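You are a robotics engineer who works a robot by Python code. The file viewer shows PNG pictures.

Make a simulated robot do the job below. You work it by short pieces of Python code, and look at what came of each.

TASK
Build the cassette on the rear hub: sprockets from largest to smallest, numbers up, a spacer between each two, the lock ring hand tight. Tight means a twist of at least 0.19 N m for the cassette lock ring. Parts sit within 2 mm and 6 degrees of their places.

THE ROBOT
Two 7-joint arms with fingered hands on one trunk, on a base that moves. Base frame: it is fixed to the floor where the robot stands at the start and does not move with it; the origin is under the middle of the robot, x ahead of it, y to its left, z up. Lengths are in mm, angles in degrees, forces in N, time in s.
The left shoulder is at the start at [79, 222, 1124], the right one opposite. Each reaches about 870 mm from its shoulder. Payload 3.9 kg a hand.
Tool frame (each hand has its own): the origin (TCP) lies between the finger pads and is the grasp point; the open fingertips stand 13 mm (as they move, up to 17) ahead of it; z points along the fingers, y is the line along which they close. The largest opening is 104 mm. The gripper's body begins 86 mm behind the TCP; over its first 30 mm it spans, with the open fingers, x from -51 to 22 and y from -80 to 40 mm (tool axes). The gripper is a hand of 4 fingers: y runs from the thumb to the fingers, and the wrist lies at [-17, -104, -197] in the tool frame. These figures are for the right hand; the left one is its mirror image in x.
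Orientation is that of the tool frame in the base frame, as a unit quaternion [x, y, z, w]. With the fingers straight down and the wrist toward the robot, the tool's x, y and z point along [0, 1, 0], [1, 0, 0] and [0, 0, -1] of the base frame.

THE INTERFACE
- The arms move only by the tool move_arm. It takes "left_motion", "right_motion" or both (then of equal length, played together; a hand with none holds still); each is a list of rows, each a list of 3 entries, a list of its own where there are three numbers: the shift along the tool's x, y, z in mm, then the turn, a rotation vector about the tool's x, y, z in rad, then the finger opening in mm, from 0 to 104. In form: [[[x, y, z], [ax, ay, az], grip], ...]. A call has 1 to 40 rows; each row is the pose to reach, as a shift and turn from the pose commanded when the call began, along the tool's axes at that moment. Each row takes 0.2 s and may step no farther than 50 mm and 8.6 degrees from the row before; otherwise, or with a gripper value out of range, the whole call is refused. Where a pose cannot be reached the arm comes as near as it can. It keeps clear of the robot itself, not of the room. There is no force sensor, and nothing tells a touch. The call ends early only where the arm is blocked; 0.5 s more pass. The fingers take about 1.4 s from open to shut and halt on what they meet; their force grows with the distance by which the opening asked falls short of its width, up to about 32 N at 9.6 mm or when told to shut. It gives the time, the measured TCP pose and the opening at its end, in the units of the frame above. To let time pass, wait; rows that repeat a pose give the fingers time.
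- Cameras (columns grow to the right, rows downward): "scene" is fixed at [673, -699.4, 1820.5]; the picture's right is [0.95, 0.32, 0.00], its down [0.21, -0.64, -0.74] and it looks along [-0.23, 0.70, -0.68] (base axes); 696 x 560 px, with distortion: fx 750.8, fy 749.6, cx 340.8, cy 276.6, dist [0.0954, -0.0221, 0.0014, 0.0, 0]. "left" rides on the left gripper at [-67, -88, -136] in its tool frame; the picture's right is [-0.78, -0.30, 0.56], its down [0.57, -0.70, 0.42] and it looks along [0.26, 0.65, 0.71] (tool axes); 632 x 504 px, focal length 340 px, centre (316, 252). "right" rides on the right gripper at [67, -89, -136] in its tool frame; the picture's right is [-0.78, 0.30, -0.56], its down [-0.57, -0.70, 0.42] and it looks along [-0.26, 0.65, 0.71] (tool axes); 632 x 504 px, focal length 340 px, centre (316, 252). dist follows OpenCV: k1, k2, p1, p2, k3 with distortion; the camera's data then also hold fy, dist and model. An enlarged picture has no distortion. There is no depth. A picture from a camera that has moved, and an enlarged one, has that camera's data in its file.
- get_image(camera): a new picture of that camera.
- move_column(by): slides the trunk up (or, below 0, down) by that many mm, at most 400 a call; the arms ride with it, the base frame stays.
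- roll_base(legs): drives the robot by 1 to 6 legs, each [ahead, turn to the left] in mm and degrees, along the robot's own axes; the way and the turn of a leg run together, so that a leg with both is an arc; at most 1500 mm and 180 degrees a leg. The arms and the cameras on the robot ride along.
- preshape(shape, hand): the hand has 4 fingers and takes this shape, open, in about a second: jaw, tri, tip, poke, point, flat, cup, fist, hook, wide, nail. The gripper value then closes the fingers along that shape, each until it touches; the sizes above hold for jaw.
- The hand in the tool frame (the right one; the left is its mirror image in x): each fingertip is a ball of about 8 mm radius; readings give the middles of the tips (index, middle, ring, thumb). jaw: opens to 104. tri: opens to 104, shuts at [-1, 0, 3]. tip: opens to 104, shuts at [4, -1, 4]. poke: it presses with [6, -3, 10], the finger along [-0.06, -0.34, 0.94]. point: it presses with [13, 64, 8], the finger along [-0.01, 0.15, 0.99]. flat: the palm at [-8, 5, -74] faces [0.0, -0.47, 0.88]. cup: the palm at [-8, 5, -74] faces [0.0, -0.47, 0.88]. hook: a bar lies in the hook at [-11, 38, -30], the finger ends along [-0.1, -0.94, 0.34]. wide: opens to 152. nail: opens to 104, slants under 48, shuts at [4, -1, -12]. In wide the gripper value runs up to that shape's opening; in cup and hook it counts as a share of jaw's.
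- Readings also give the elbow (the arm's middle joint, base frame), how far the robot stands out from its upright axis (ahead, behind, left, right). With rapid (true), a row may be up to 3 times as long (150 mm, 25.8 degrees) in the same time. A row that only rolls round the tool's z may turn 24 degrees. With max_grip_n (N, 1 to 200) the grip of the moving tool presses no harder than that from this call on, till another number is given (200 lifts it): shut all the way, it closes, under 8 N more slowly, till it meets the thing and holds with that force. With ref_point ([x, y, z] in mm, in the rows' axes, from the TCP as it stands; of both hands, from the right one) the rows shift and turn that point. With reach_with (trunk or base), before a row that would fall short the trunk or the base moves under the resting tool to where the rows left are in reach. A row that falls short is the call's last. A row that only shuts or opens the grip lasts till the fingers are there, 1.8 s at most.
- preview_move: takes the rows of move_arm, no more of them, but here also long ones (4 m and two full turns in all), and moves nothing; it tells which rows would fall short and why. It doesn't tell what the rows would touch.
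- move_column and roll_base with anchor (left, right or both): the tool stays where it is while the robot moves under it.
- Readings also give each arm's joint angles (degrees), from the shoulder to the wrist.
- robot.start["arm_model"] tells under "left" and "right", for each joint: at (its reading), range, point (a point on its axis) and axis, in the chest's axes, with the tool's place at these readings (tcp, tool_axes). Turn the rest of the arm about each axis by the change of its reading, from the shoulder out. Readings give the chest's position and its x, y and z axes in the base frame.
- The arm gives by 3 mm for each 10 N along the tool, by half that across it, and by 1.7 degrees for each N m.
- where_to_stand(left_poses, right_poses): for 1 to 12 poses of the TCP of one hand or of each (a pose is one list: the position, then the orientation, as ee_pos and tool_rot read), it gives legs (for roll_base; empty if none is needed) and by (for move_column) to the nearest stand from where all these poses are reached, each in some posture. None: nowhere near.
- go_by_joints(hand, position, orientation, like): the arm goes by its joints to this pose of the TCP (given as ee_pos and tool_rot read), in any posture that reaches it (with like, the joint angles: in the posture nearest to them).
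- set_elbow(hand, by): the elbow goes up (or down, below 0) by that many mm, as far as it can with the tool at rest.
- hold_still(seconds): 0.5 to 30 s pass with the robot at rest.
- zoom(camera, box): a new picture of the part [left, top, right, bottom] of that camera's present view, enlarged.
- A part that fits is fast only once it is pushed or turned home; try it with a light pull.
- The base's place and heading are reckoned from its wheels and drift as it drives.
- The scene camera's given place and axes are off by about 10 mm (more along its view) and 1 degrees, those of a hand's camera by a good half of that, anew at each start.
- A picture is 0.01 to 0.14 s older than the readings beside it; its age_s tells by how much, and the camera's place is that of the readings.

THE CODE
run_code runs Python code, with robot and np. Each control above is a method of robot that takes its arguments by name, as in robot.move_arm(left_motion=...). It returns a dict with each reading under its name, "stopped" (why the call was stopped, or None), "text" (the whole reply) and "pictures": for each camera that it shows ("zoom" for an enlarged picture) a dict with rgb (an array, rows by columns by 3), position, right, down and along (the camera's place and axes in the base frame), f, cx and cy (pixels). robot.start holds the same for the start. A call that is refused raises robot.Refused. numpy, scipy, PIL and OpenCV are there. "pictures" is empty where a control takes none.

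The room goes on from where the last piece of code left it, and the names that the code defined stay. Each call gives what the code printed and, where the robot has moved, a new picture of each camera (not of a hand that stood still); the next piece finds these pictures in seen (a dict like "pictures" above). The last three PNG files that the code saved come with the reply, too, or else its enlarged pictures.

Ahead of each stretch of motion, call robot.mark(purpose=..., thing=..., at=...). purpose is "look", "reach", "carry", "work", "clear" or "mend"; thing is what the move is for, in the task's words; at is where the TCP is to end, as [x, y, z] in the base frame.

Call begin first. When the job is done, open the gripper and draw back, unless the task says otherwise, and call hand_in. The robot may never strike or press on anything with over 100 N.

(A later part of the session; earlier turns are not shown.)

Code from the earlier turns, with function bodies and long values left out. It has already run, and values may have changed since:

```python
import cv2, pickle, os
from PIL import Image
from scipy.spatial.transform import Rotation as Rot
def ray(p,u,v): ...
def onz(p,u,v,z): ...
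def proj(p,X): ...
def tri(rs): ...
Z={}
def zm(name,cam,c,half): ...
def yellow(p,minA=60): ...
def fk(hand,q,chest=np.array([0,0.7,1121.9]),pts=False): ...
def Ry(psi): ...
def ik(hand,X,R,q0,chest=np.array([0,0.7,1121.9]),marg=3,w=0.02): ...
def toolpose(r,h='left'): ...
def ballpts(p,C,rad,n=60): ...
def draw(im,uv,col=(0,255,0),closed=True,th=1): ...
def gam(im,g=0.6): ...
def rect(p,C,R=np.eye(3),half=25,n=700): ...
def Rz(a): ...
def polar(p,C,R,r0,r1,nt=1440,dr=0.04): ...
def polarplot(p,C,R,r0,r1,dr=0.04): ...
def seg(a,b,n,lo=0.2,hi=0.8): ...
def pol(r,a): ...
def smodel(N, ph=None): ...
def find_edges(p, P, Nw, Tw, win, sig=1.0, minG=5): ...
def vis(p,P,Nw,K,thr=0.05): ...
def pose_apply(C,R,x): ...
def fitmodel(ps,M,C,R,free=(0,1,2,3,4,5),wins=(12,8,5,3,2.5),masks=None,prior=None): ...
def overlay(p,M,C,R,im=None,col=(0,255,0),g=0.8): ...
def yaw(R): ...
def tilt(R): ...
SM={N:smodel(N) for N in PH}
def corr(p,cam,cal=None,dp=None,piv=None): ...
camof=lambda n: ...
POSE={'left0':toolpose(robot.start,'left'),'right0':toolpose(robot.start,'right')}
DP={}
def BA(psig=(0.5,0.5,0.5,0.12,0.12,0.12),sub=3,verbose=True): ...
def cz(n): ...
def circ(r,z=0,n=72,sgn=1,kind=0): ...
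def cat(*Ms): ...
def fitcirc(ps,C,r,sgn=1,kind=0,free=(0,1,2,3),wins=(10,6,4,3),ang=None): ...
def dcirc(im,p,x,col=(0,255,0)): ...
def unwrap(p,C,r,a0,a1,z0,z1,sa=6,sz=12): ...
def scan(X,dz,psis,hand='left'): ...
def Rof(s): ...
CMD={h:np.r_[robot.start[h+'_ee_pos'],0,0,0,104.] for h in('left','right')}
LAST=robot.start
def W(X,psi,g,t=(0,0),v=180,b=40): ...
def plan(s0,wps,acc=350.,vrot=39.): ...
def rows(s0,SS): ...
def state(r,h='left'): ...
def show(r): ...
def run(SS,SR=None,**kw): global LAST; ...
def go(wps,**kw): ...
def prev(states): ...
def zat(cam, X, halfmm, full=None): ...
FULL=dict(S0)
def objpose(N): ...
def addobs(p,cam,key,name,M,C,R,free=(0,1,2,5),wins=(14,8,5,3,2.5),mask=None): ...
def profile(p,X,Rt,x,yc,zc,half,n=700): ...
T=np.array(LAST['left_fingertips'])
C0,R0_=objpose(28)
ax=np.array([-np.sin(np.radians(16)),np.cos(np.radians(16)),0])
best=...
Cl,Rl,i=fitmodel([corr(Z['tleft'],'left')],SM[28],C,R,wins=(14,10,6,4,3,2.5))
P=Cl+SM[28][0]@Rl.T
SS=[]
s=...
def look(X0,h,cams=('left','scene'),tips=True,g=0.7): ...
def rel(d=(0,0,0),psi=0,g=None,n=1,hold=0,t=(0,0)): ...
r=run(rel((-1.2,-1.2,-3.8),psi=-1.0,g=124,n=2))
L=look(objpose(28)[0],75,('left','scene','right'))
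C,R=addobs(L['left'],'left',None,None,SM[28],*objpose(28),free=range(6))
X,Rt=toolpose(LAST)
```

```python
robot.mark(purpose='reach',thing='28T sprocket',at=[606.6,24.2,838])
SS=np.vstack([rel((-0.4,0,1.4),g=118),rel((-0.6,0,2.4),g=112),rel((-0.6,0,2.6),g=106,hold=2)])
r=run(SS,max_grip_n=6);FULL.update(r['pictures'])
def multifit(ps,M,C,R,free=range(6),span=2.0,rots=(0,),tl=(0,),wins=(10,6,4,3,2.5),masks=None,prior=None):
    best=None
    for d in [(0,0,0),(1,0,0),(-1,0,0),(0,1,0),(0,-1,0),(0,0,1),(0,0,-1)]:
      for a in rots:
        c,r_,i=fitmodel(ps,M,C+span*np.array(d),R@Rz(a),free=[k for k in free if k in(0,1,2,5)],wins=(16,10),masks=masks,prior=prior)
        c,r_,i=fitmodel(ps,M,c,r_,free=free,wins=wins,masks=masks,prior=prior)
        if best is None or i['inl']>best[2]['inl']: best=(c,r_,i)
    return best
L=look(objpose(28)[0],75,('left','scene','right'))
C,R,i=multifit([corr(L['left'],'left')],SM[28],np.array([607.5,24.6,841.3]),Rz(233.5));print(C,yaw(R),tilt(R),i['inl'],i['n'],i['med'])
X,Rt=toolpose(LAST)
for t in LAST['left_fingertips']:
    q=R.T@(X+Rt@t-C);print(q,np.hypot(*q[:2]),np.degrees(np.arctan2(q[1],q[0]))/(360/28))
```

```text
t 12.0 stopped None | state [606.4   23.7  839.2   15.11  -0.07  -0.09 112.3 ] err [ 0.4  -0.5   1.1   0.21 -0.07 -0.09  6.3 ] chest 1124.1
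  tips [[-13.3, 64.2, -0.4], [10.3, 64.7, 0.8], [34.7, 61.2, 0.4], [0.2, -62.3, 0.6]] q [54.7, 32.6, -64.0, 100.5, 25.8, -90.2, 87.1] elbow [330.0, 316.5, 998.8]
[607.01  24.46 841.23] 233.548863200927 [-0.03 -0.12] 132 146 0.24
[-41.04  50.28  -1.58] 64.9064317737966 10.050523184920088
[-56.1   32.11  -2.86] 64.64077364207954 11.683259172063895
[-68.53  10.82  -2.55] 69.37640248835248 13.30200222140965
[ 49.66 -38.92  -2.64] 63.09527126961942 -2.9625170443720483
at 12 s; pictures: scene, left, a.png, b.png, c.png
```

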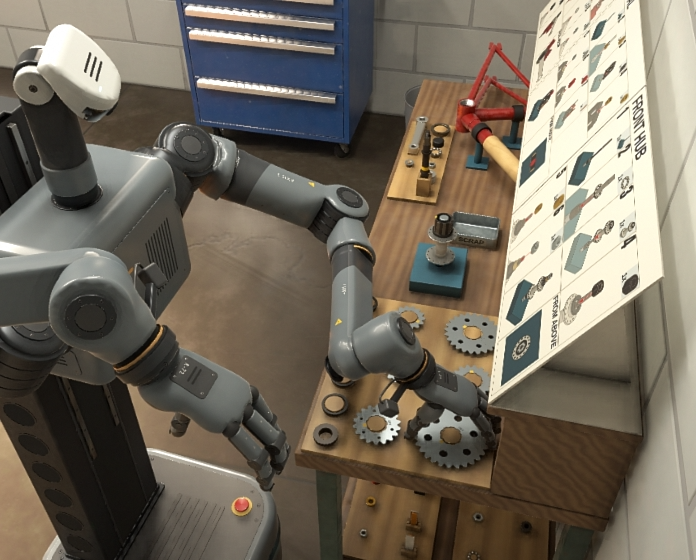

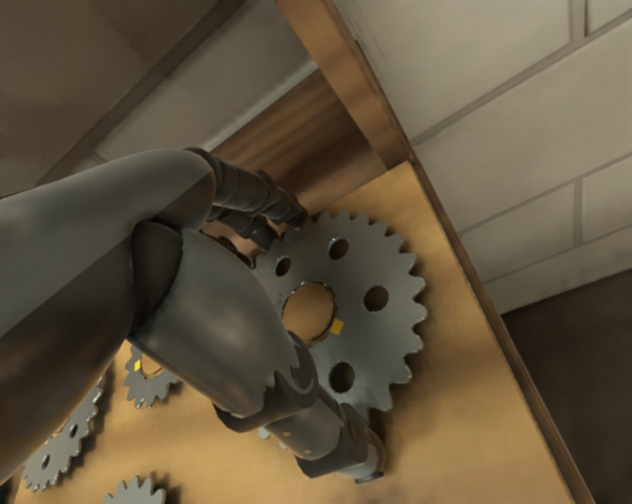

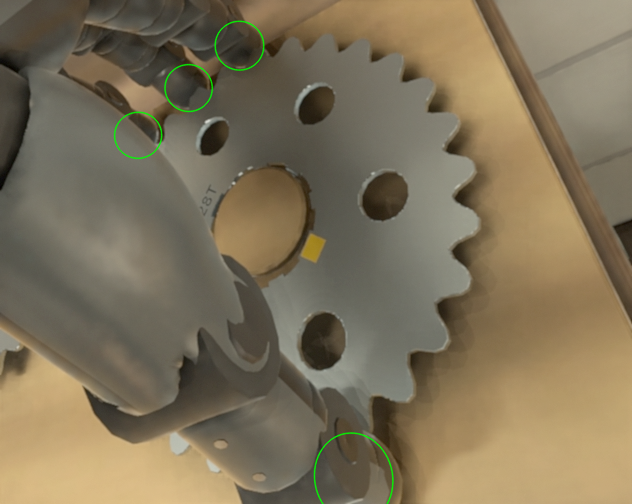

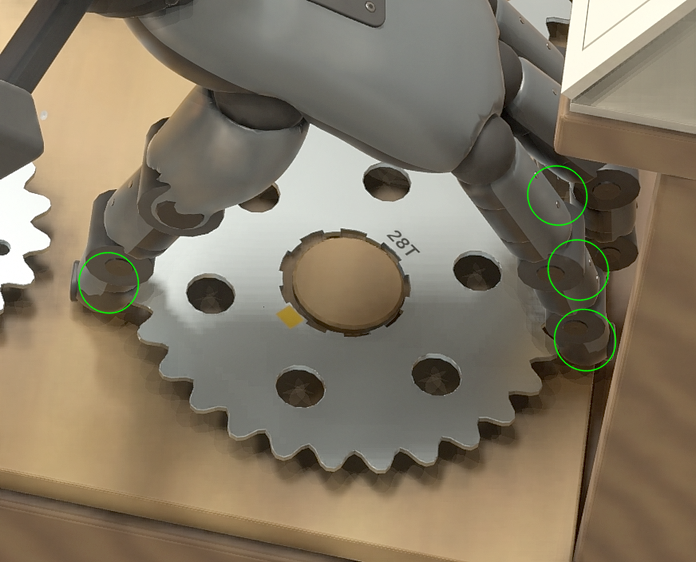

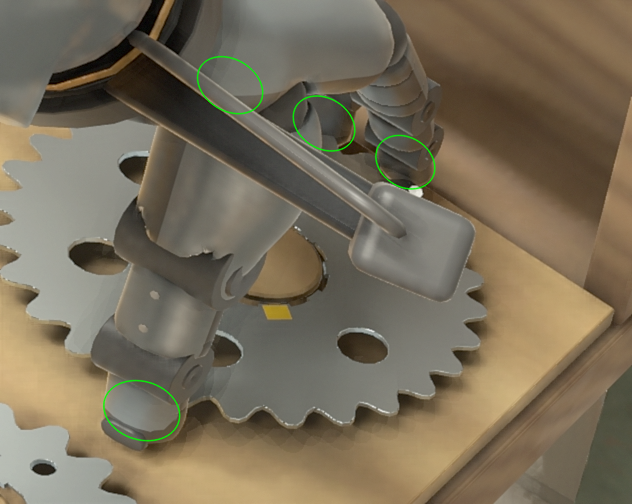

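```python
robot.mark(purpose='carry',thing='28T sprocket',at=[603,25,858])
r=go([W([606,24.2,848],14.9,106,v=25,b=3),W([603,25,858],14.9,106,v=40)],max_grip_n=9);FULL.update(r['pictures'])
def inhand(M,Ct,Rtl,h,show_=True,free=range(6),span=1.5,prior=None,mask=None,rots=(0,)):
    X,Rt=toolpose(LAST);C=X+Rt@Ct;R=Rt@Rtl
    p=zat('left',C,h);pc=corr(p,'left')
    C,R,i=multifit([pc],M,C,R,free=free,span=span,prior=prior,masks=[mask],rots=rots)
    Ct,Rtl=Rt.T@(C-X),Rt.T@R
    print('part',C,'yaw',round(yaw(R),2),'tilt',tilt(R),'| in tool',Ct,'fit',i['inl'],i['n'],i['med'])
    if show_: Image.fromarray(overlay(pc,M,C,R,g=0.7)).save('a.png')
    return Ct,Rtl,p
Ct,Rtl=Rt.T@(C-X),Rt.T@R;print(Ct)
Ct,Rtl,p=inhand(SM[28],Ct,Rtl,62)
```

```text
t 13.3 stopped None | state [603.5   25.3  857.5   15.11  -0.07  -0.09 104.  ] err [ 0.5   0.3  -0.5   0.21 -0.07 -0.09 -2.  ] chest 1122.6
  tips [[-12.1, 58.1, 3.0], [11.2, 60.1, 3.0], [35.8, 60.4, -0.5], [0.4, -60.3, 0.8]] q [56.2, 33.8, -63.1, 102.9, 28.0, -92.4, 87.1] elbow [328.8, 320.5, 1004.9]
[ 0.57  0.79 -2.03]
part [602.61  26.02 857.9 ] yaw 236.2 tilt [ 1.21 -3.72] | in tool [ 0.92 -0.68 -0.4 ] fit 27 34 0.72
at 13 s; pictures: scene, left, a.png
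```

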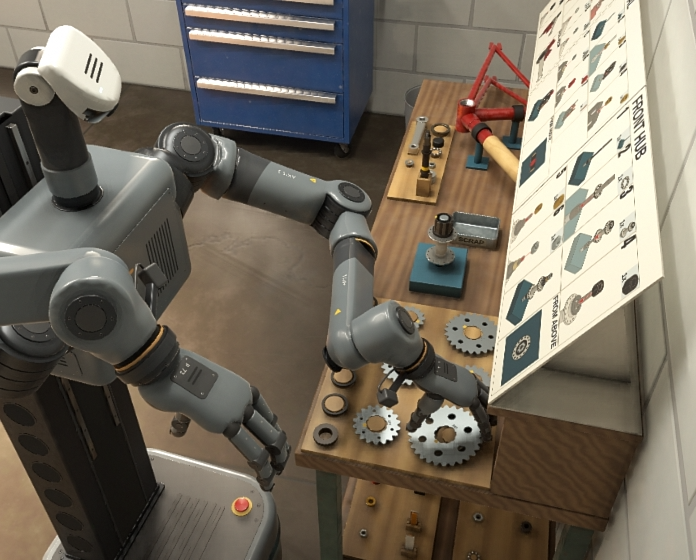

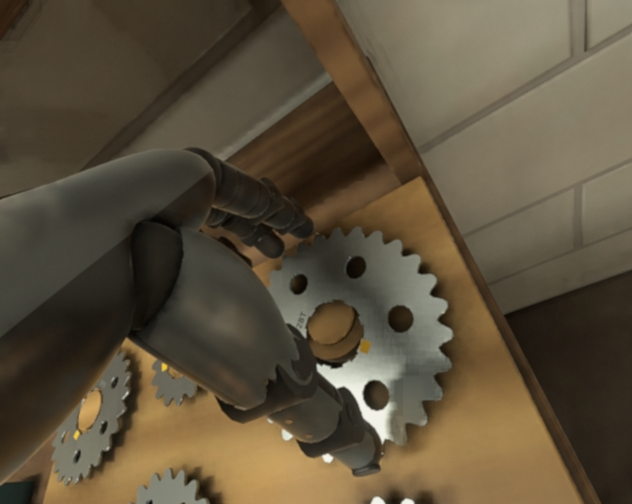

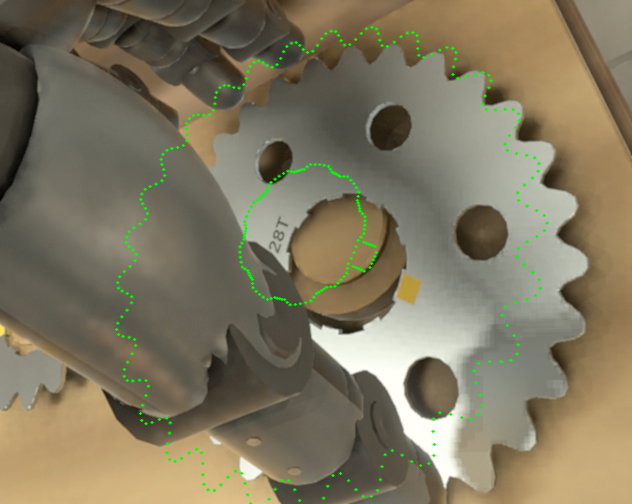

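```python
L=look(objpose(28)[0],75,('left','scene','right'))
```

```text
at 13 s; pictures: a.png, b.png, c.png
```

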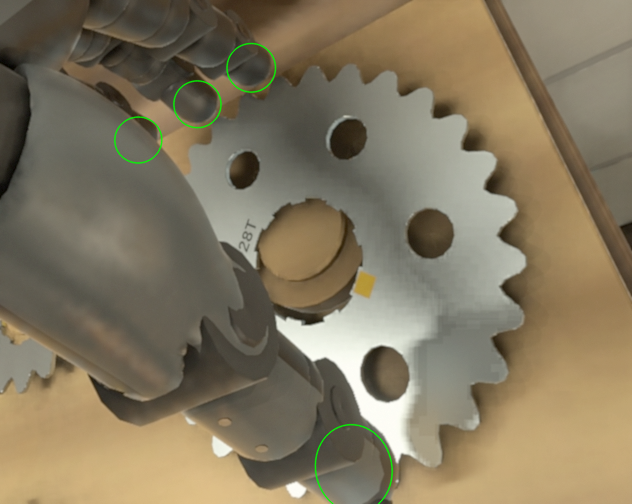

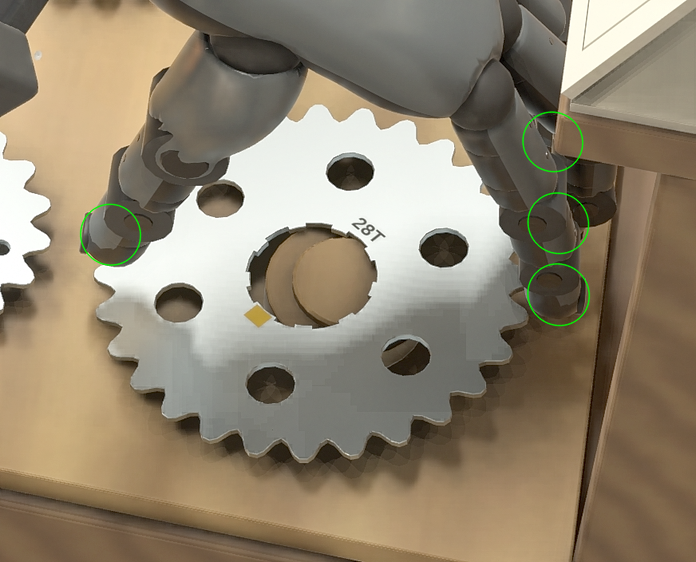

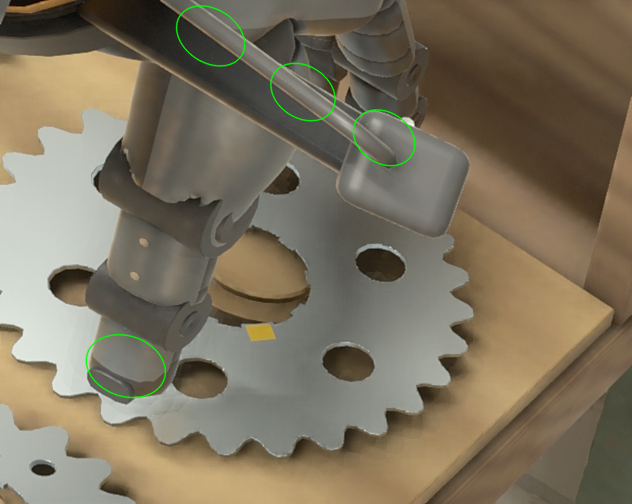

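```python
ps=corr(L['scene'],'scene');pl=corr(L['left'],'left')
C,e=tri([ray(ps,312,276),ray(pl,309,260)]);print(C,e)
Y,e=tri([ray(ps,258,315),ray(pl,364,284)]);print(Y,e)
best=None
for tl in (0,-3,-6,-9):
    Rg=Rot.from_rotvec(np.radians([0,tl,0])).as_matrix()@Rz(np.degrees(np.arctan2(*(Y-C)[1::-1])))
    c,r_,i=fitmodel([ps,pl],SM[28],C,Rg,wins=(14,10,6,4,3))
    print(tl,c,yaw(r_),tilt(r_),i['inl'],i['n'])
    if best is None or i['inl']>best[2]['inl']: best=(c,r_,i)
C,R,i=best
Image.fromarray(overlay(ps,SM[28],C,R)).save('a.png');Image.fromarray(overlay(pl,SM[28],C,R)).save('b.png')
P=C+SM[28][0]@R.T;print(P[:,2].min(),P[:,2].max())
X,Rt=toolpose(LAST)
for t in LAST['left_fingertips']:
    q=R.T@(X+Rt@t-C);print(q,np.hypot(*q[:2]))
```

```text
[598.32  23.23 841.94] [0.5985074722177277, 0.5985074722176694]
[587.34   7.44 841.38] [0.10660210168985959, 0.10660210168998105]
0 [598.16  23.27 843.3 ] 235.69650945972302 [-9.22 -0.72] 314 327
-3 [598.16  23.27 843.3 ] 235.69641566421114 [-9.22 -0.71] 315 327
-6 [598.16  23.27 843.3 ] 235.6961782235537 [-9.22 -0.72] 314 326
-9 [598.16  23.27 843.3 ] 235.69810363097014 [-9.22 -0.71] 315 328
833.854418645555 852.7535013118087
[-41.88  50.75   0.67] 65.79827361067636
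[-58.46  34.27   1.02] 67.76625803858603
[-74.96  16.15   5.13] 76.68102396674742
[ 39.28 -33.78  21.84] 51.80664705203464
at 13 s; pictures: a.png, b.png
```

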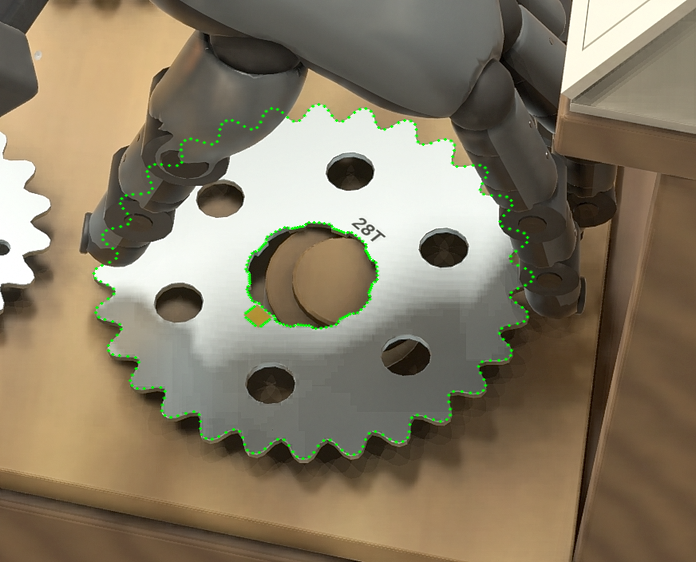

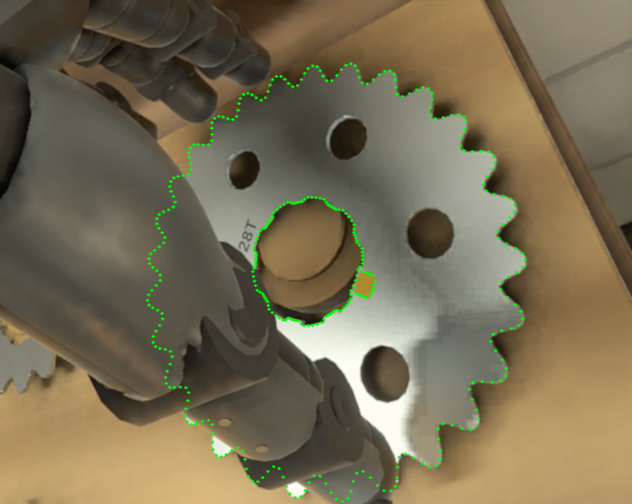

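```python
a=corr(Z['sc_28'],'scene');b=corr(Z['l1_28'],'left',None,DP['l1'],POSE['l1'][0]);c=cz('r_28')
x,i=fitcirc([a,b,c],np.array([608,25.3,843.]),14.6,1,0,wins=(4,3,2));print(x,i)
im=gam(a['rgb']);dcirc(im,a,x);Image.fromarray(im).save('a.png')
im=gam(ps['rgb']);dcirc(im,ps,x);dcirc(im,ps,np.r_[x[:2],839,21.8]);Image.fromarray(im).save('b.png')
print(sorted(os.listdir('.'))[-40:])
```

```text
[607.74  25.27 841.84  14.43] (200, 199)
['.link', '.mark', '.new', '.shown', 'a.png', 'b.png', 'c.png', 'now.json', 'pics', 'printed.txt']
at 13 s; pictures: a.png, b.png
```

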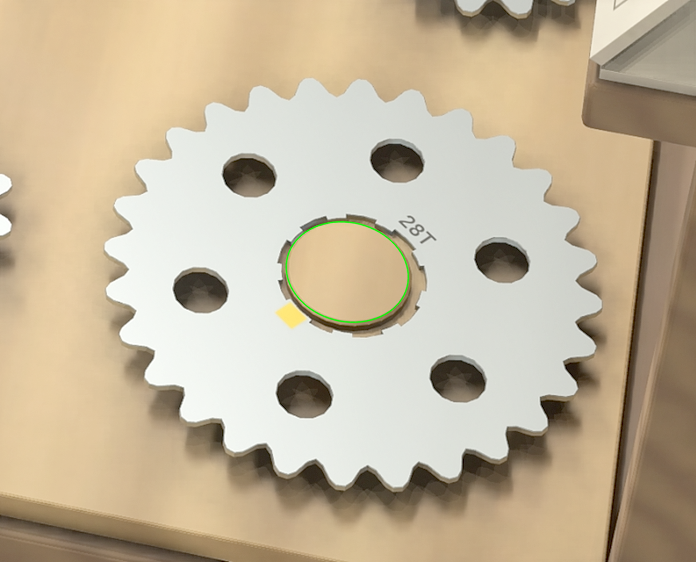

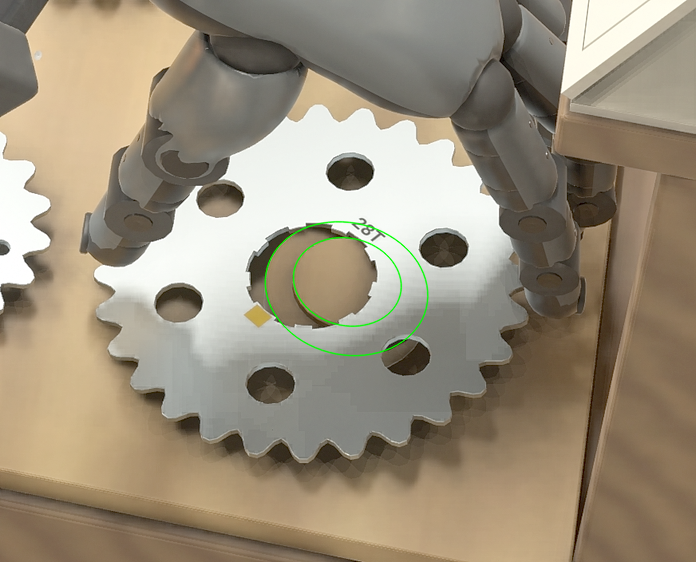

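```python
robot.mark(purpose='mend',thing='28T sprocket',at=[619,27.5,835.6])
CMD['left'][6]=130
SS=plan(CMD['left'],[W([608.6,25.0,850],15.5,130,v=40,b=4),W([608.6,25.0,835.6],15.5,130,v=35)])
r=run(SS);FULL.update(r['pictures'])
L=look([600,23,841],75,('left','scene','right'))
```

```text
t 14.6 stopped None | state [608.8   24.8  835.6   15.53   0.02  -0.16 132.4 ] err [ 0.2  -0.2   0.    0.03  0.02 -0.16  2.4 ] chest 1122.6
  tips [[-13.0, 71.9, -5.2], [11.0, 73.1, -3.3], [36.2, 72.7, -7.8], [0.0, -73.2, -4.2]] q [55.1, 32.6, -64.6, 99.7, 26.2, -89.9, 87.6] elbow [330.1, 317.0, 999.5]
at 15 s; pictures: scene, left, a.png, b.png, c.png
```

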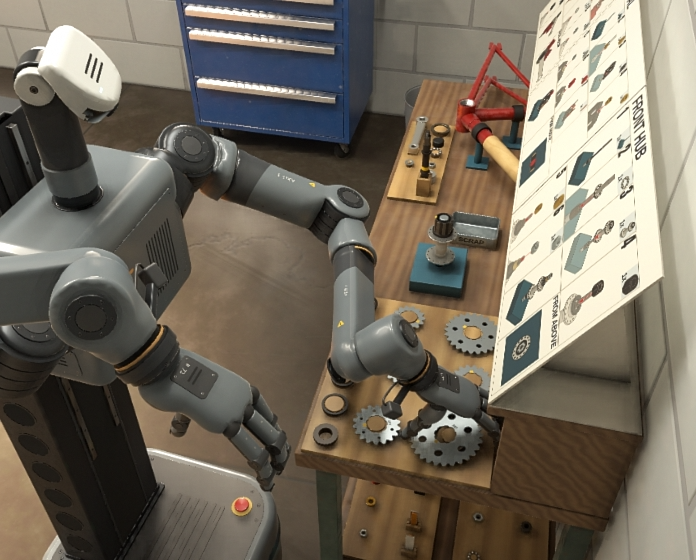

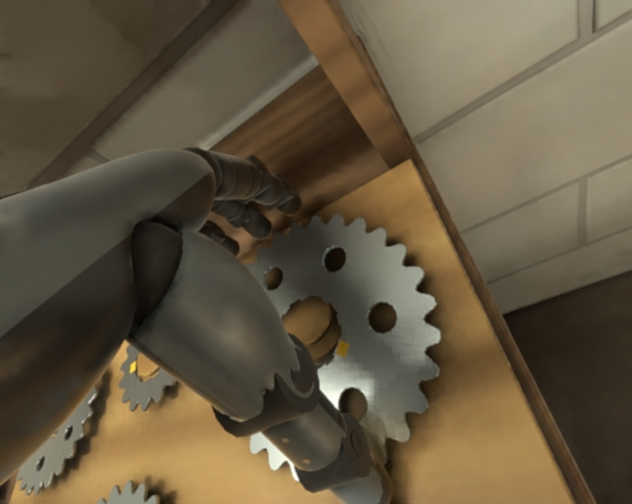

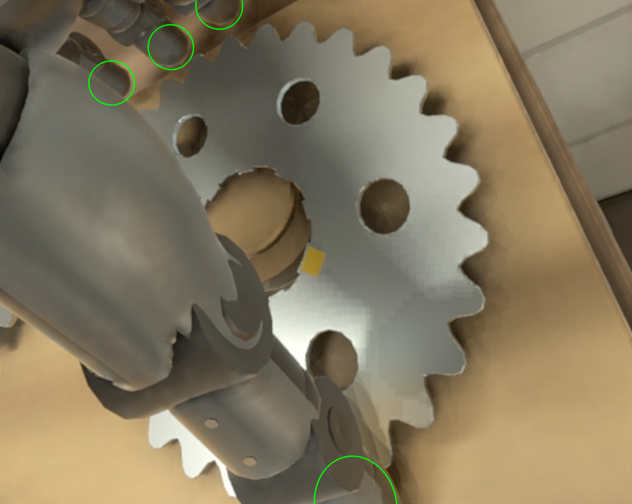

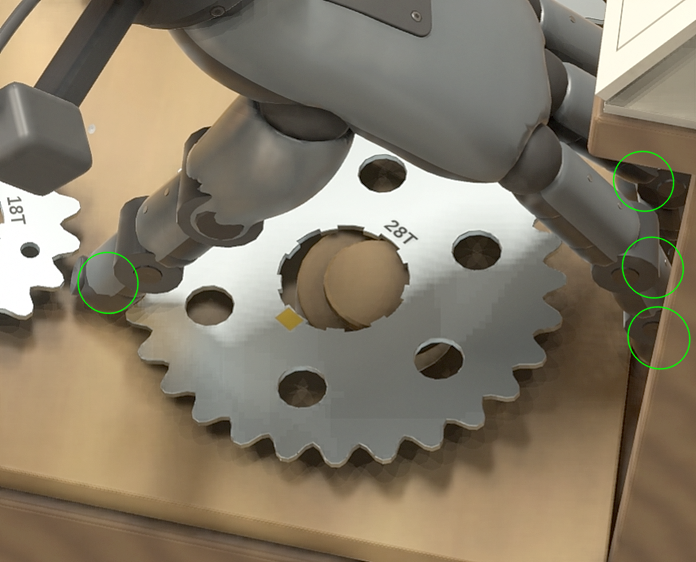

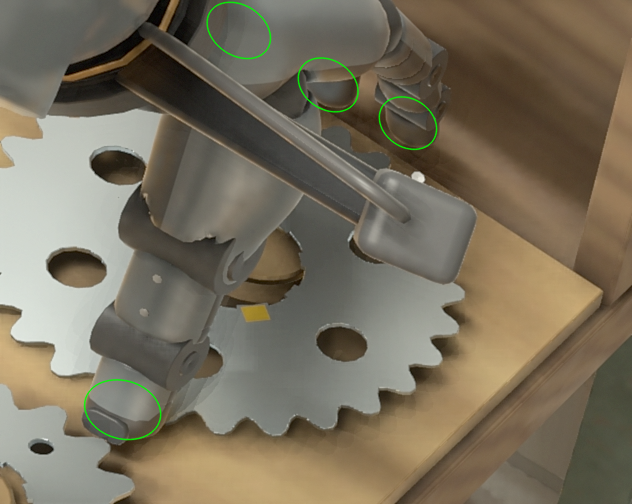

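```python
r=go([W([619.3,27.4,835.3],15.5,130,v=15)]);FULL.update(r['pictures'])
L=look([606,24,841],75,('left','scene','right'))
ps=corr(L['scene'],'scene');pl=corr(L['left'],'left')
def fit2(ps_,M,Cs,Rs,wins=(14,10,6,4,3)):
    best=None
    for c0 in Cs:
        for r0 in Rs:
            c,r_,i=fitmodel(ps_,M,np.array(c0,float),r0,wins=wins)
            if best is None or i['inl']>best[2]['inl']: best=(c,r_,i)
    c,r_,i=best;print(c,round(yaw(r_),2),tilt(r_),i['inl'],i['n'],i['med']);return c,r_
C,R=fit2([ps,pl],SM[28],[[x,25,z] for x in(602,605,608) for z in (841,843.5)],[Rot.from_rotvec(np.radians([0,t,0])).as_matrix()@Rz(235) for t in (0,-5,-10)])
```

```text
t 15.7 stopped None | state [618.8   27.   834.    15.53   0.     0.   129.9 ] err [-0.5  -0.4  -1.3   0.03  0.    0.   -0.1 ] chest 1122.6
  tips [[-13.0, 71.9, -5.2], [11.0, 73.1, -3.3], [36.2, 72.7, -7.8], [-0.1, -74.2, -5.3]] q [55.7, 32.2, -64.3, 97.6, 26.6, -88.7, 86.5] elbow [331.3, 310.4, 1001.3]
[598.13  23.78 842.89] 235.69 [-9.23 -0.57] 277 286 0.47
at 16 s; pictures: scene, left, a.png, b.png, c.png
```

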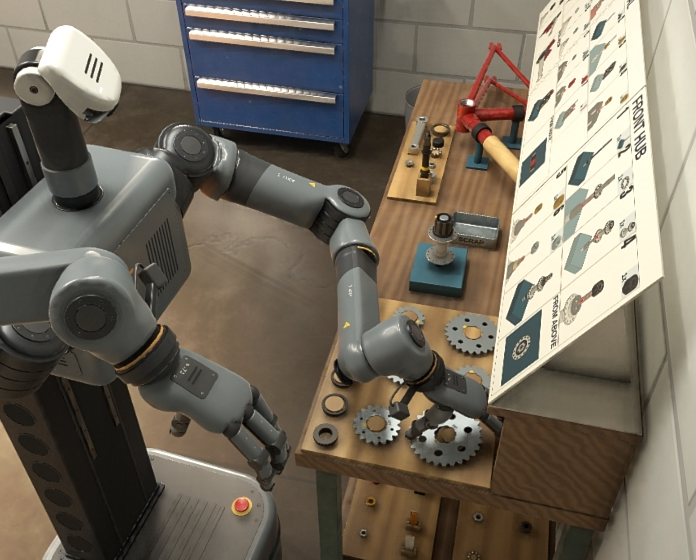

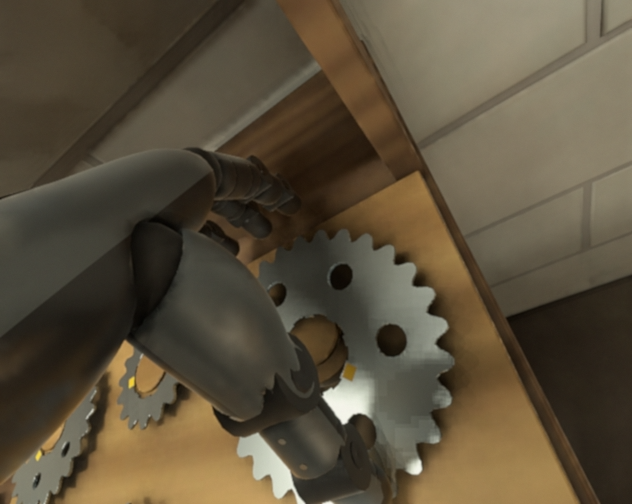

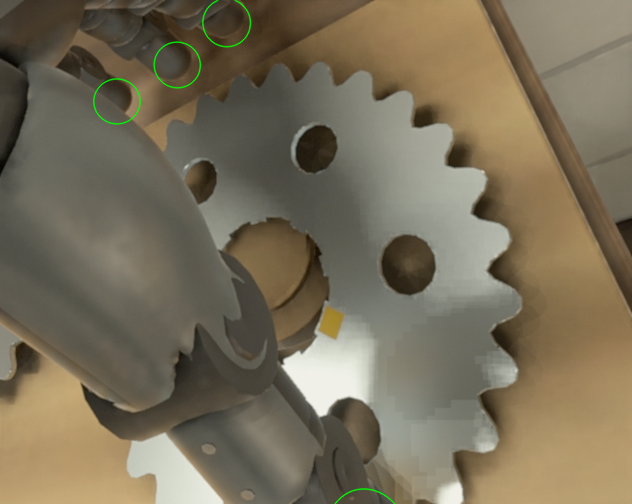

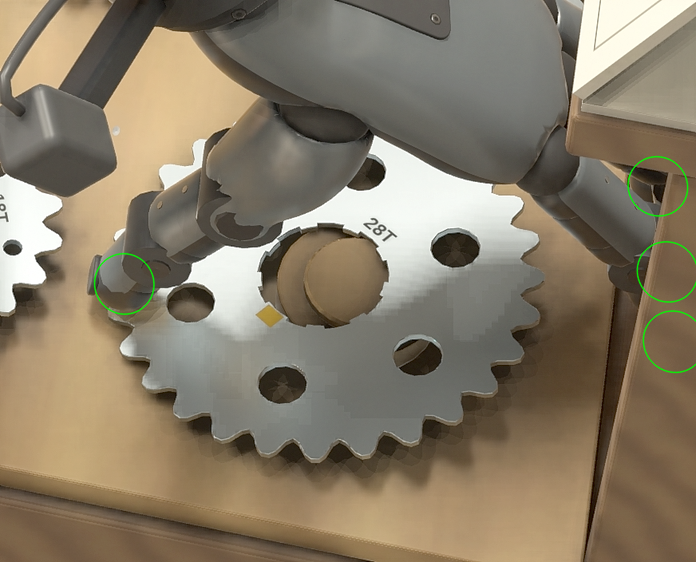

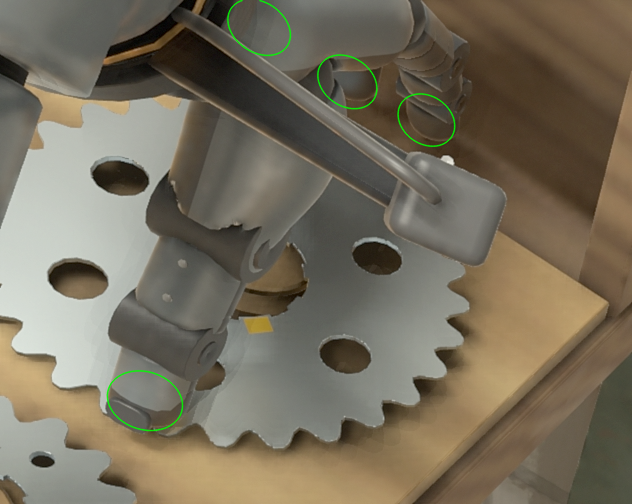

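```python
robot.mark(purpose='mend',thing='28T sprocket',at=[607.3,24.4,831.6])
r=go([W([616,26.6,838],15.5,130,v=30,b=2),W([607.3,24.4,838],15.5,130,v=35,b=2),W([607.3,24.4,831.6],15.5,130,v=25)]);FULL.update(r['pictures'])
L=look([560,12,841],40,('scene','right'))
```

```text
t 16.8 stopped None | state [606.9   23.5  831.1   15.53  -0.05  -0.25 129.9 ] err [-0.4  -0.9  -0.5   0.03 -0.05 -0.25 -0.1 ] chest 1122.7
  tips [[-13.0, 71.9, -5.2], [11.0, 73.1, -3.3], [36.2, 72.7, -7.8], [-0.1, -74.2, -5.3]] q [54.7, 32.2, -64.6, 99.6, 25.5, -89.9, 87.7] elbow [330.6, 313.4, 992.7]
at 17 s; pictures: scene, left, a.png, b.png
```

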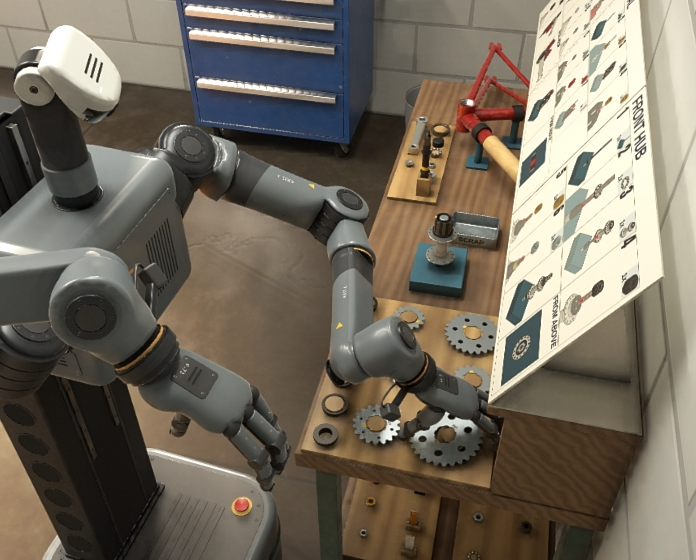

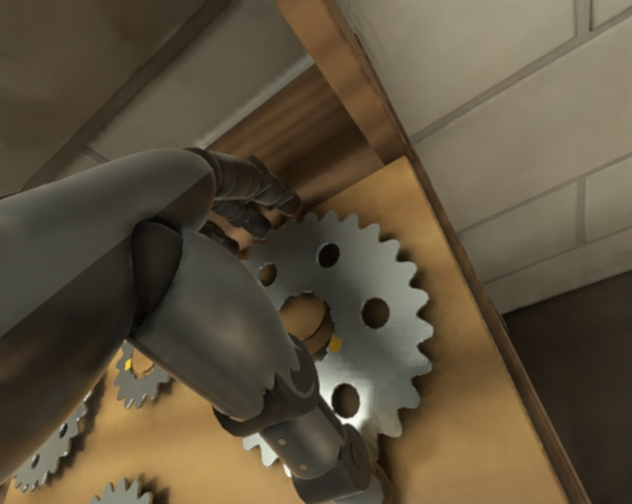

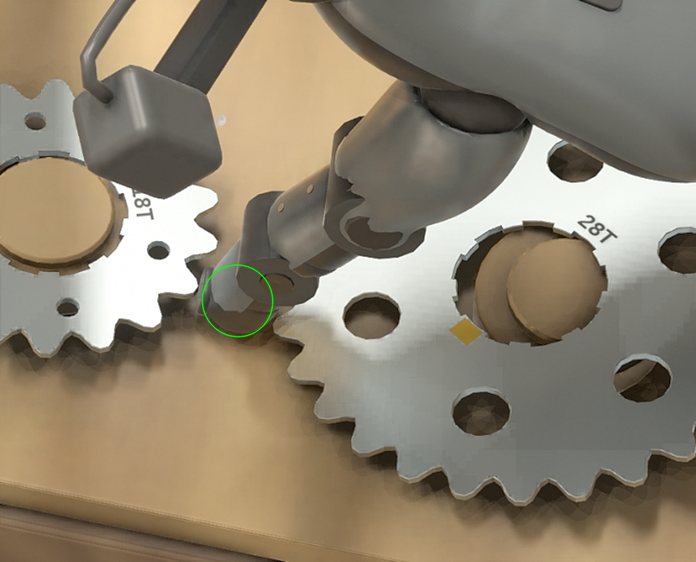

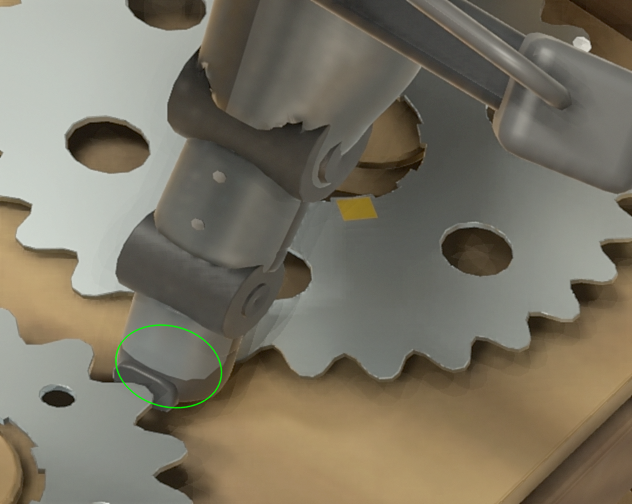

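```python
r=run(rel((0.6,0.2,-2.6),n=1));FULL.update(r['pictures'])
L=look([560,12,841],40,('scene','right'))
X,Rt=toolpose(LAST);print([X+Rt@t for t in LAST['left_fingertips']])
```

```text
t 17.3 stopped None | state [607.    24.1  829.7   15.53  -0.05  -0.25 129.9 ] err [-0.9  -0.5   0.7   0.03 -0.05 -0.25 -0.1 ] chest 1121.8
  tips [[-13.0, 71.9, -5.2], [11.0, 73.1, -3.3], [36.2, 72.7, -7.8], [-0.1, -74.2, -5.3]] q [54.5, 32.3, -64.6, 99.6, 25.4, -89.7, 87.7] elbow [328.0, 314.1, 996.5]
[array([679.73,  30.83, 835.21]), array([674.47,  54.27, 833.27]), array([667.32,  78.45, 837.72]), array([535.51,   4.15, 834.7 ])]
at 17 s; pictures: scene, a.png, b.png
```

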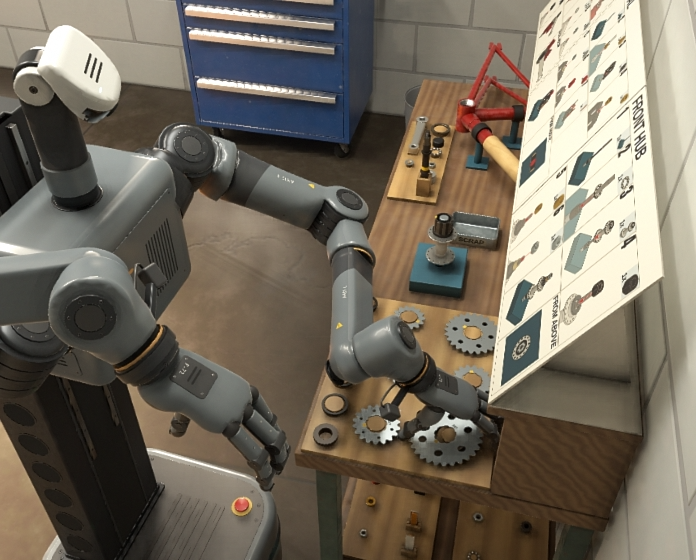

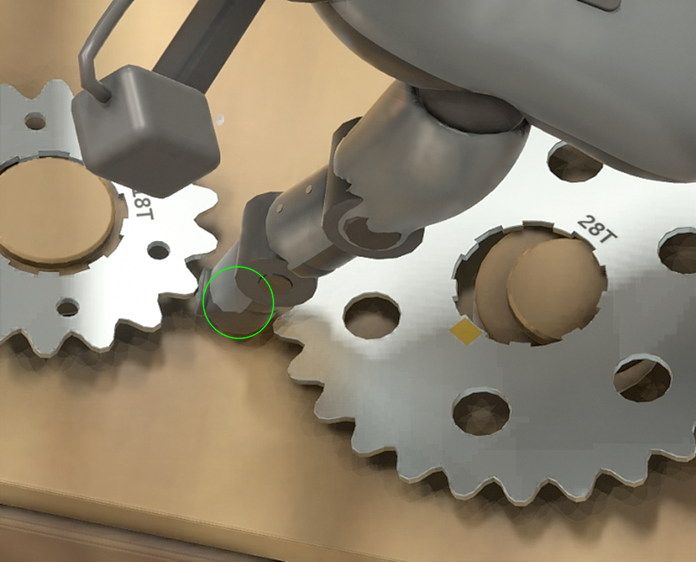

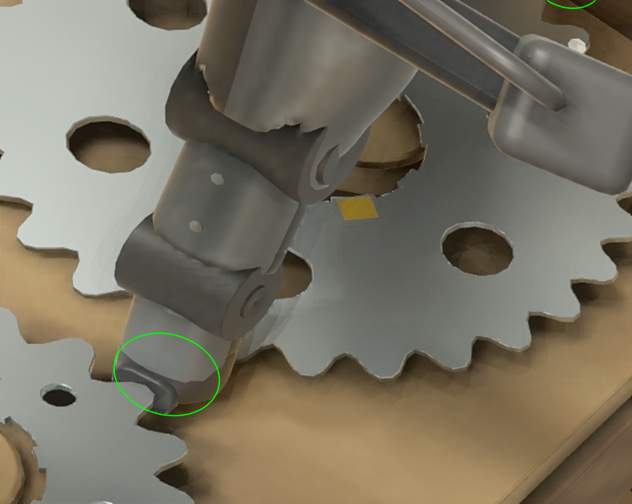

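```python
robot.mark(purpose='mend',thing='28T sprocket',at=[620,27.3,831.3])
r=go([W([609,24.8,831.4],15.5,130,v=15,b=1),W([620,27.3,831.3],15.5,130,v=15)]);FULL.update(r['pictures'])
L=look([606,24,841],75,('left','scene','right'))
ps=corr(L['scene'],'scene');pl=corr(L['left'],'left')
C,R=fit2([ps,pl],SM[28],[[x,25,z] for x in(599,602,605,608) for z in (841,843.5)],[Rot.from_rotvec(np.radians([0,t,0])).as_matrix()@Rz(235) for t in (0,-5,-10)])
```

```text
t 18.8 stopped None | state [621.1   26.8  832.4   15.69  -0.02   0.16 130.6 ] err [ 1.1  -0.5   1.1   0.19 -0.02  0.16  0.6 ] chest 1121.8
  tips [[-13.0, 71.9, -5.2], [11.1, 71.9, -3.7], [36.2, 72.7, -7.8], [-0.5, -74.3, -6.9]] q [56.0, 32.4, -64.8, 97.3, 27.0, -88.1, 86.9] elbow [329.7, 312.0, 1005.5]
[602.18  24.8  844.47] 236.04 [-10.75  -2.79] 234 278 0.57
at 19 s; pictures: scene, left, a.png, b.png, c.png
```

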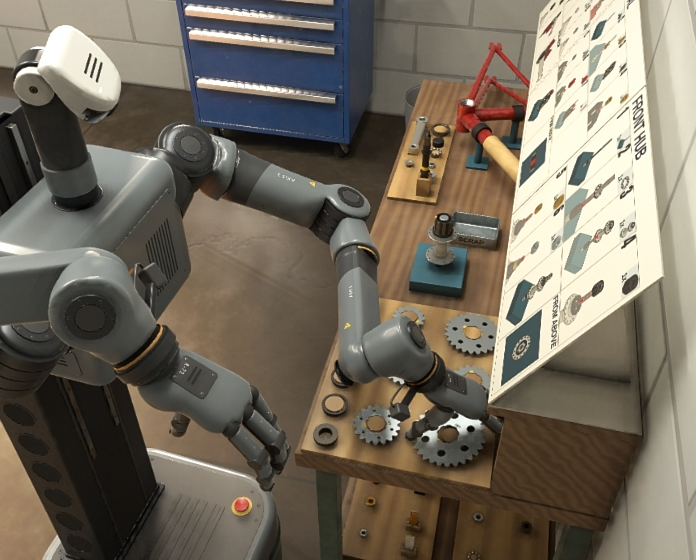

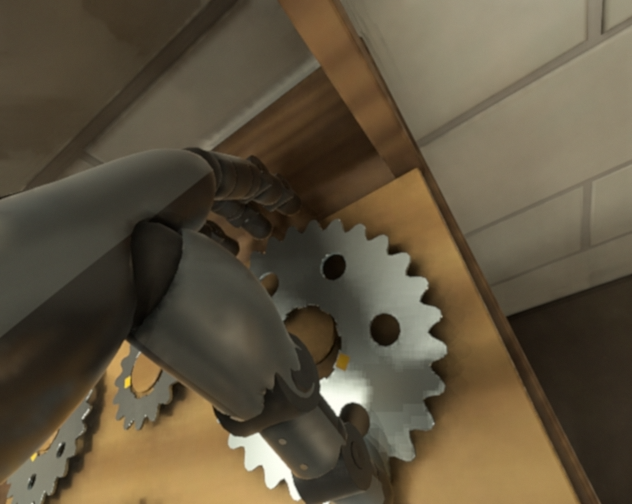

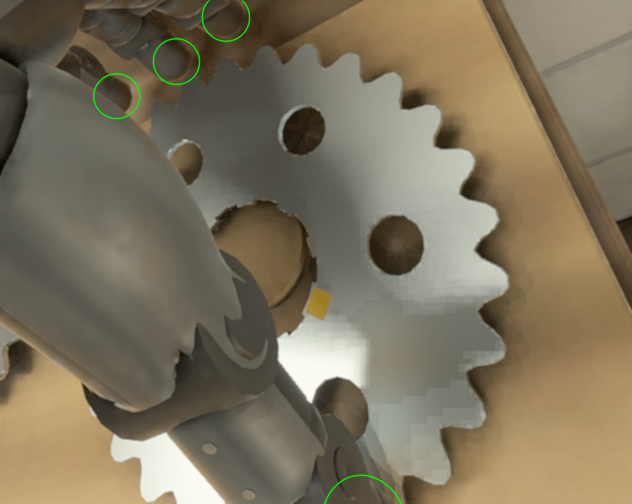

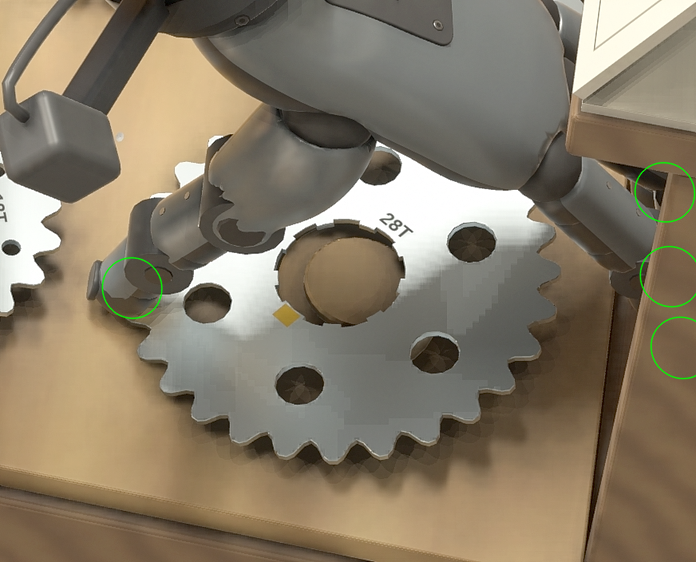

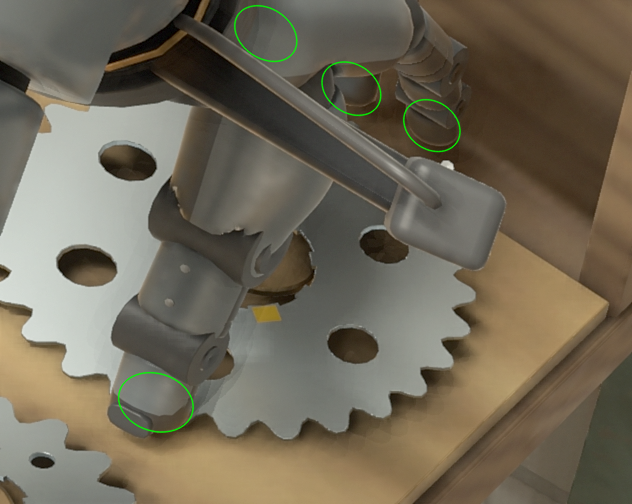

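```python
robot.mark(purpose='mend',thing='28T sprocket',at=[593.2,22.4,848.2])
def tl(psi,a): return (a*np.sin(np.radians(psi)),-a*np.cos(np.radians(psi)))
SS=plan(CMD['left'],[W([618,27,848],15.7,130,v=45,b=5),W([604,24,862],16,130,t=tl(16,5),v=60)])
SS2=plan(np.r_[SS[-1][:6],98],[W([593.2,22.4,860],16,98,t=tl(16,6.8),v=45)])
r=run(np.vstack([SS,SS2]));FULL.update(r['pictures'])
L=look([603,24,845],75,('left','scene','right'))
ps=corr(L['scene'],'scene');pl=corr(L['left'],'left')
C,R=fit2([ps,pl],SM[28],[[x,25,z] for x in(601,603,606) for z in (841,843.5)],[Rot.from_rotvec(np.radians([0,t,0])).as_matrix()@Rz(236) for t in (0,-5,-9)])
X,Rt=toolpose(LAST)
for t in LAST['left_fingertips']:
    q=R.T@(X+Rt@t-C);print(X+Rt@t,q,np.hypot(*q[:2]),np.degrees(np.arctan2(q[1],q[0]))/(360/28))
```

```text
t 20.7 stopped None | state [593.3   23.3  860.3   16.05   1.98  -6.52 100.2 ] err [0.1  0.9  0.3  0.05 0.11 0.02 2.2 ] chest 1123.1
  tips [[-11.5, 57.7, 2.6], [11.0, 57.6, 4.5], [35.4, 58.0, 0.0], [0.3, -60.3, 0.8]] q [54.9, 34.1, -66.4, 106.6, 19.5, -94.4, 91.5] elbow [324.9, 323.9, 1001.7]
[602.36  26.03 841.41] 235.56 [-6.44  0.39] 310 332 0.32
[651.84  28.18 864.54] [-31.05  41.47  17.44] 51.80401643805333 9.863887938211985
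[645.73  49.84 862.69] [-45.33  24.01  16.43] 51.29040140636925 11.829441144753396
[638.85  73.24 867.25] [-60.97   5.54  21.89] 61.22541729639474 13.59630577078245
[535.77   7.07 852.35] [ 52.58 -42.63  18.23] 67.68825030638583 -3.0361700935707683
at 21 s; pictures: scene, left, a.png, b.png, c.png
```

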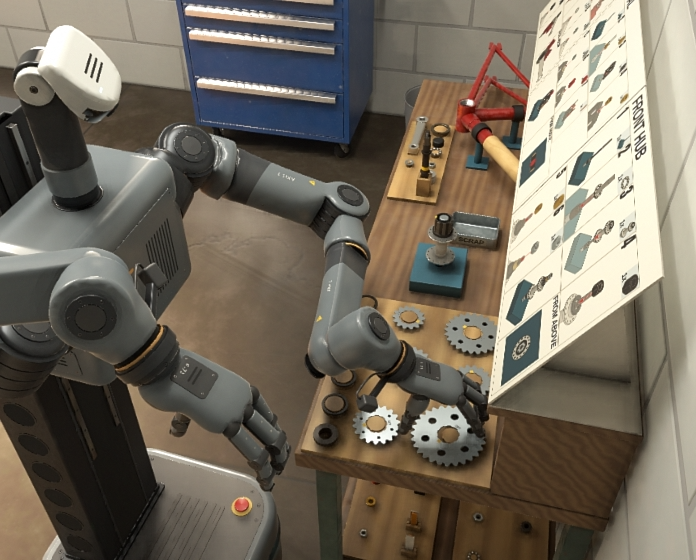

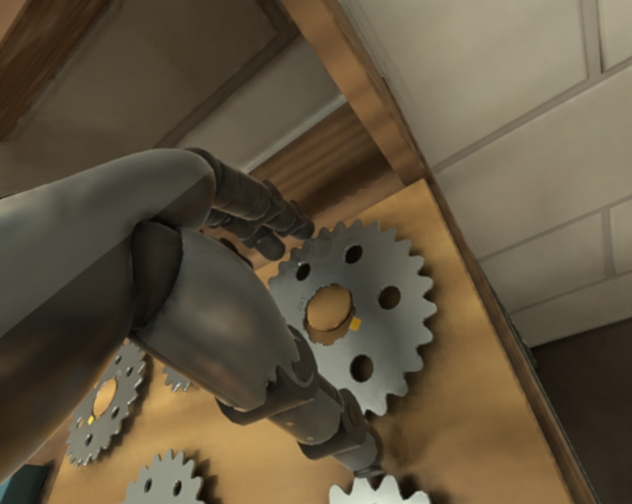

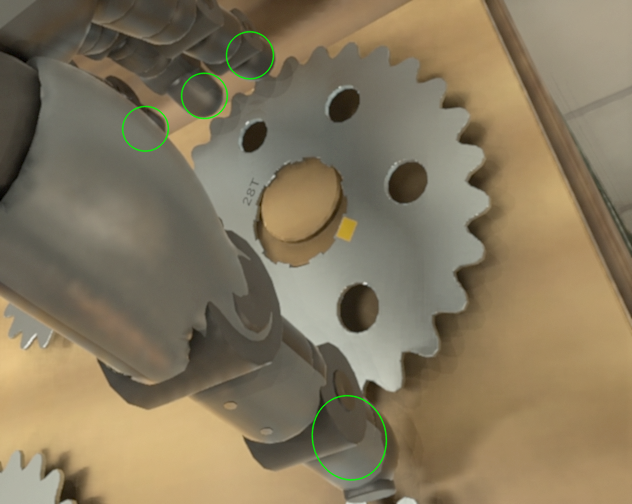

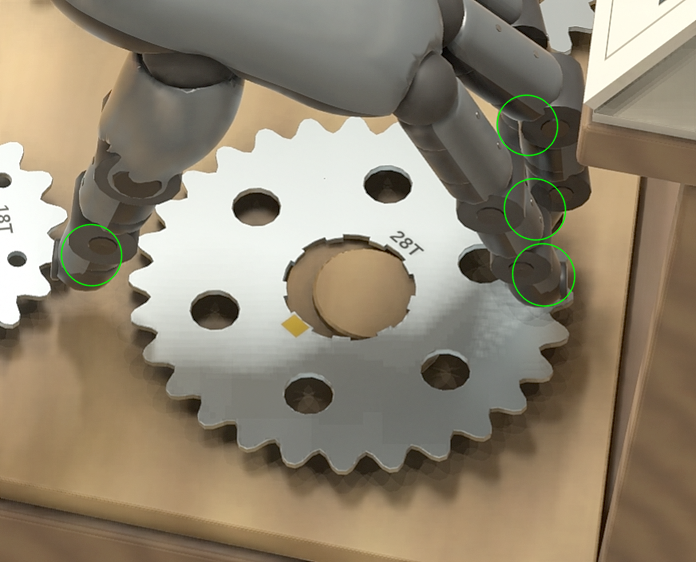

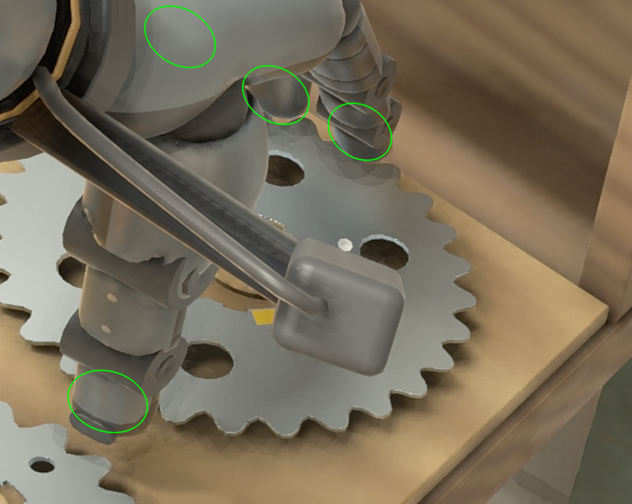

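```python
robot.mark(purpose='mend',thing='28T sprocket',at=[603,22.8,846.6])
t=tl(16,6.8)
SS=plan(CMD['left'],[W([594.2,22.6,846.6],16,98,t=t,v=30)])
SS=np.vstack([SS,SS[-1:],plan(SS[-1],[W([602.8,22.9,846.6],16,98,t=t,v=14)])])
r=run(SS);FULL.update(r['pictures'])
L=look([605,24,843],75,('left','scene','right'))
ps=corr(L['scene'],'scene');pl=corr(L['left'],'left')
C,R=fit2([ps,pl],SM[28],[[x,25,z] for x in(603,606,608) for z in (841,844)],[Rot.from_rotvec(np.radians([0,t,0])).as_matrix()@Rz(236) for t in (3,0,-5)])
X,Rt=toolpose(LAST)
for t in LAST['left_fingertips']:
    q=R.T@(X+Rt@t-C);print(X+Rt@t,q,np.hypot(*q[:2]),np.degrees(np.arctan2(q[1],q[0]))/(360/28))
```

```text
t 22.8 stopped None | state [603.4   21.7  845.3   16.05   1.89  -6.45  96.3 ] err [ 0.6  -1.2  -1.3   0.05  0.02  0.09 -1.7 ] chest 1123.1
  tips [[-12.1, 55.6, 4.0], [10.4, 56.0, 4.0], [34.8, 57.4, 0.3], [0.0, -59.3, 1.3]] q [55.3, 33.6, -67.8, 103.6, 19.5, -91.7, 91.9] elbow [328.9, 323.7, 1001.4]
[608.83  26.02 841.33] 236.95 [1.14 0.22] 178 225 0.58
[660.26  25.47 847.83] [-27.5   43.31   7.52] 51.29913622292698 9.52112771498496
[654.42  47.2  847.89] [-42.53  26.56   7.55] 50.13727874509737 11.512411237914423
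[648.59  70.91 851.74] [-59.17   8.68  11.38] 59.800624677076385 13.35065201472121
[546.95   5.46 837.07] [ 50.91 -40.58  -5.57] 65.10318258967833 -2.9986309723594116
at 23 s; pictures: scene, left, a.png, b.png, c.png
```

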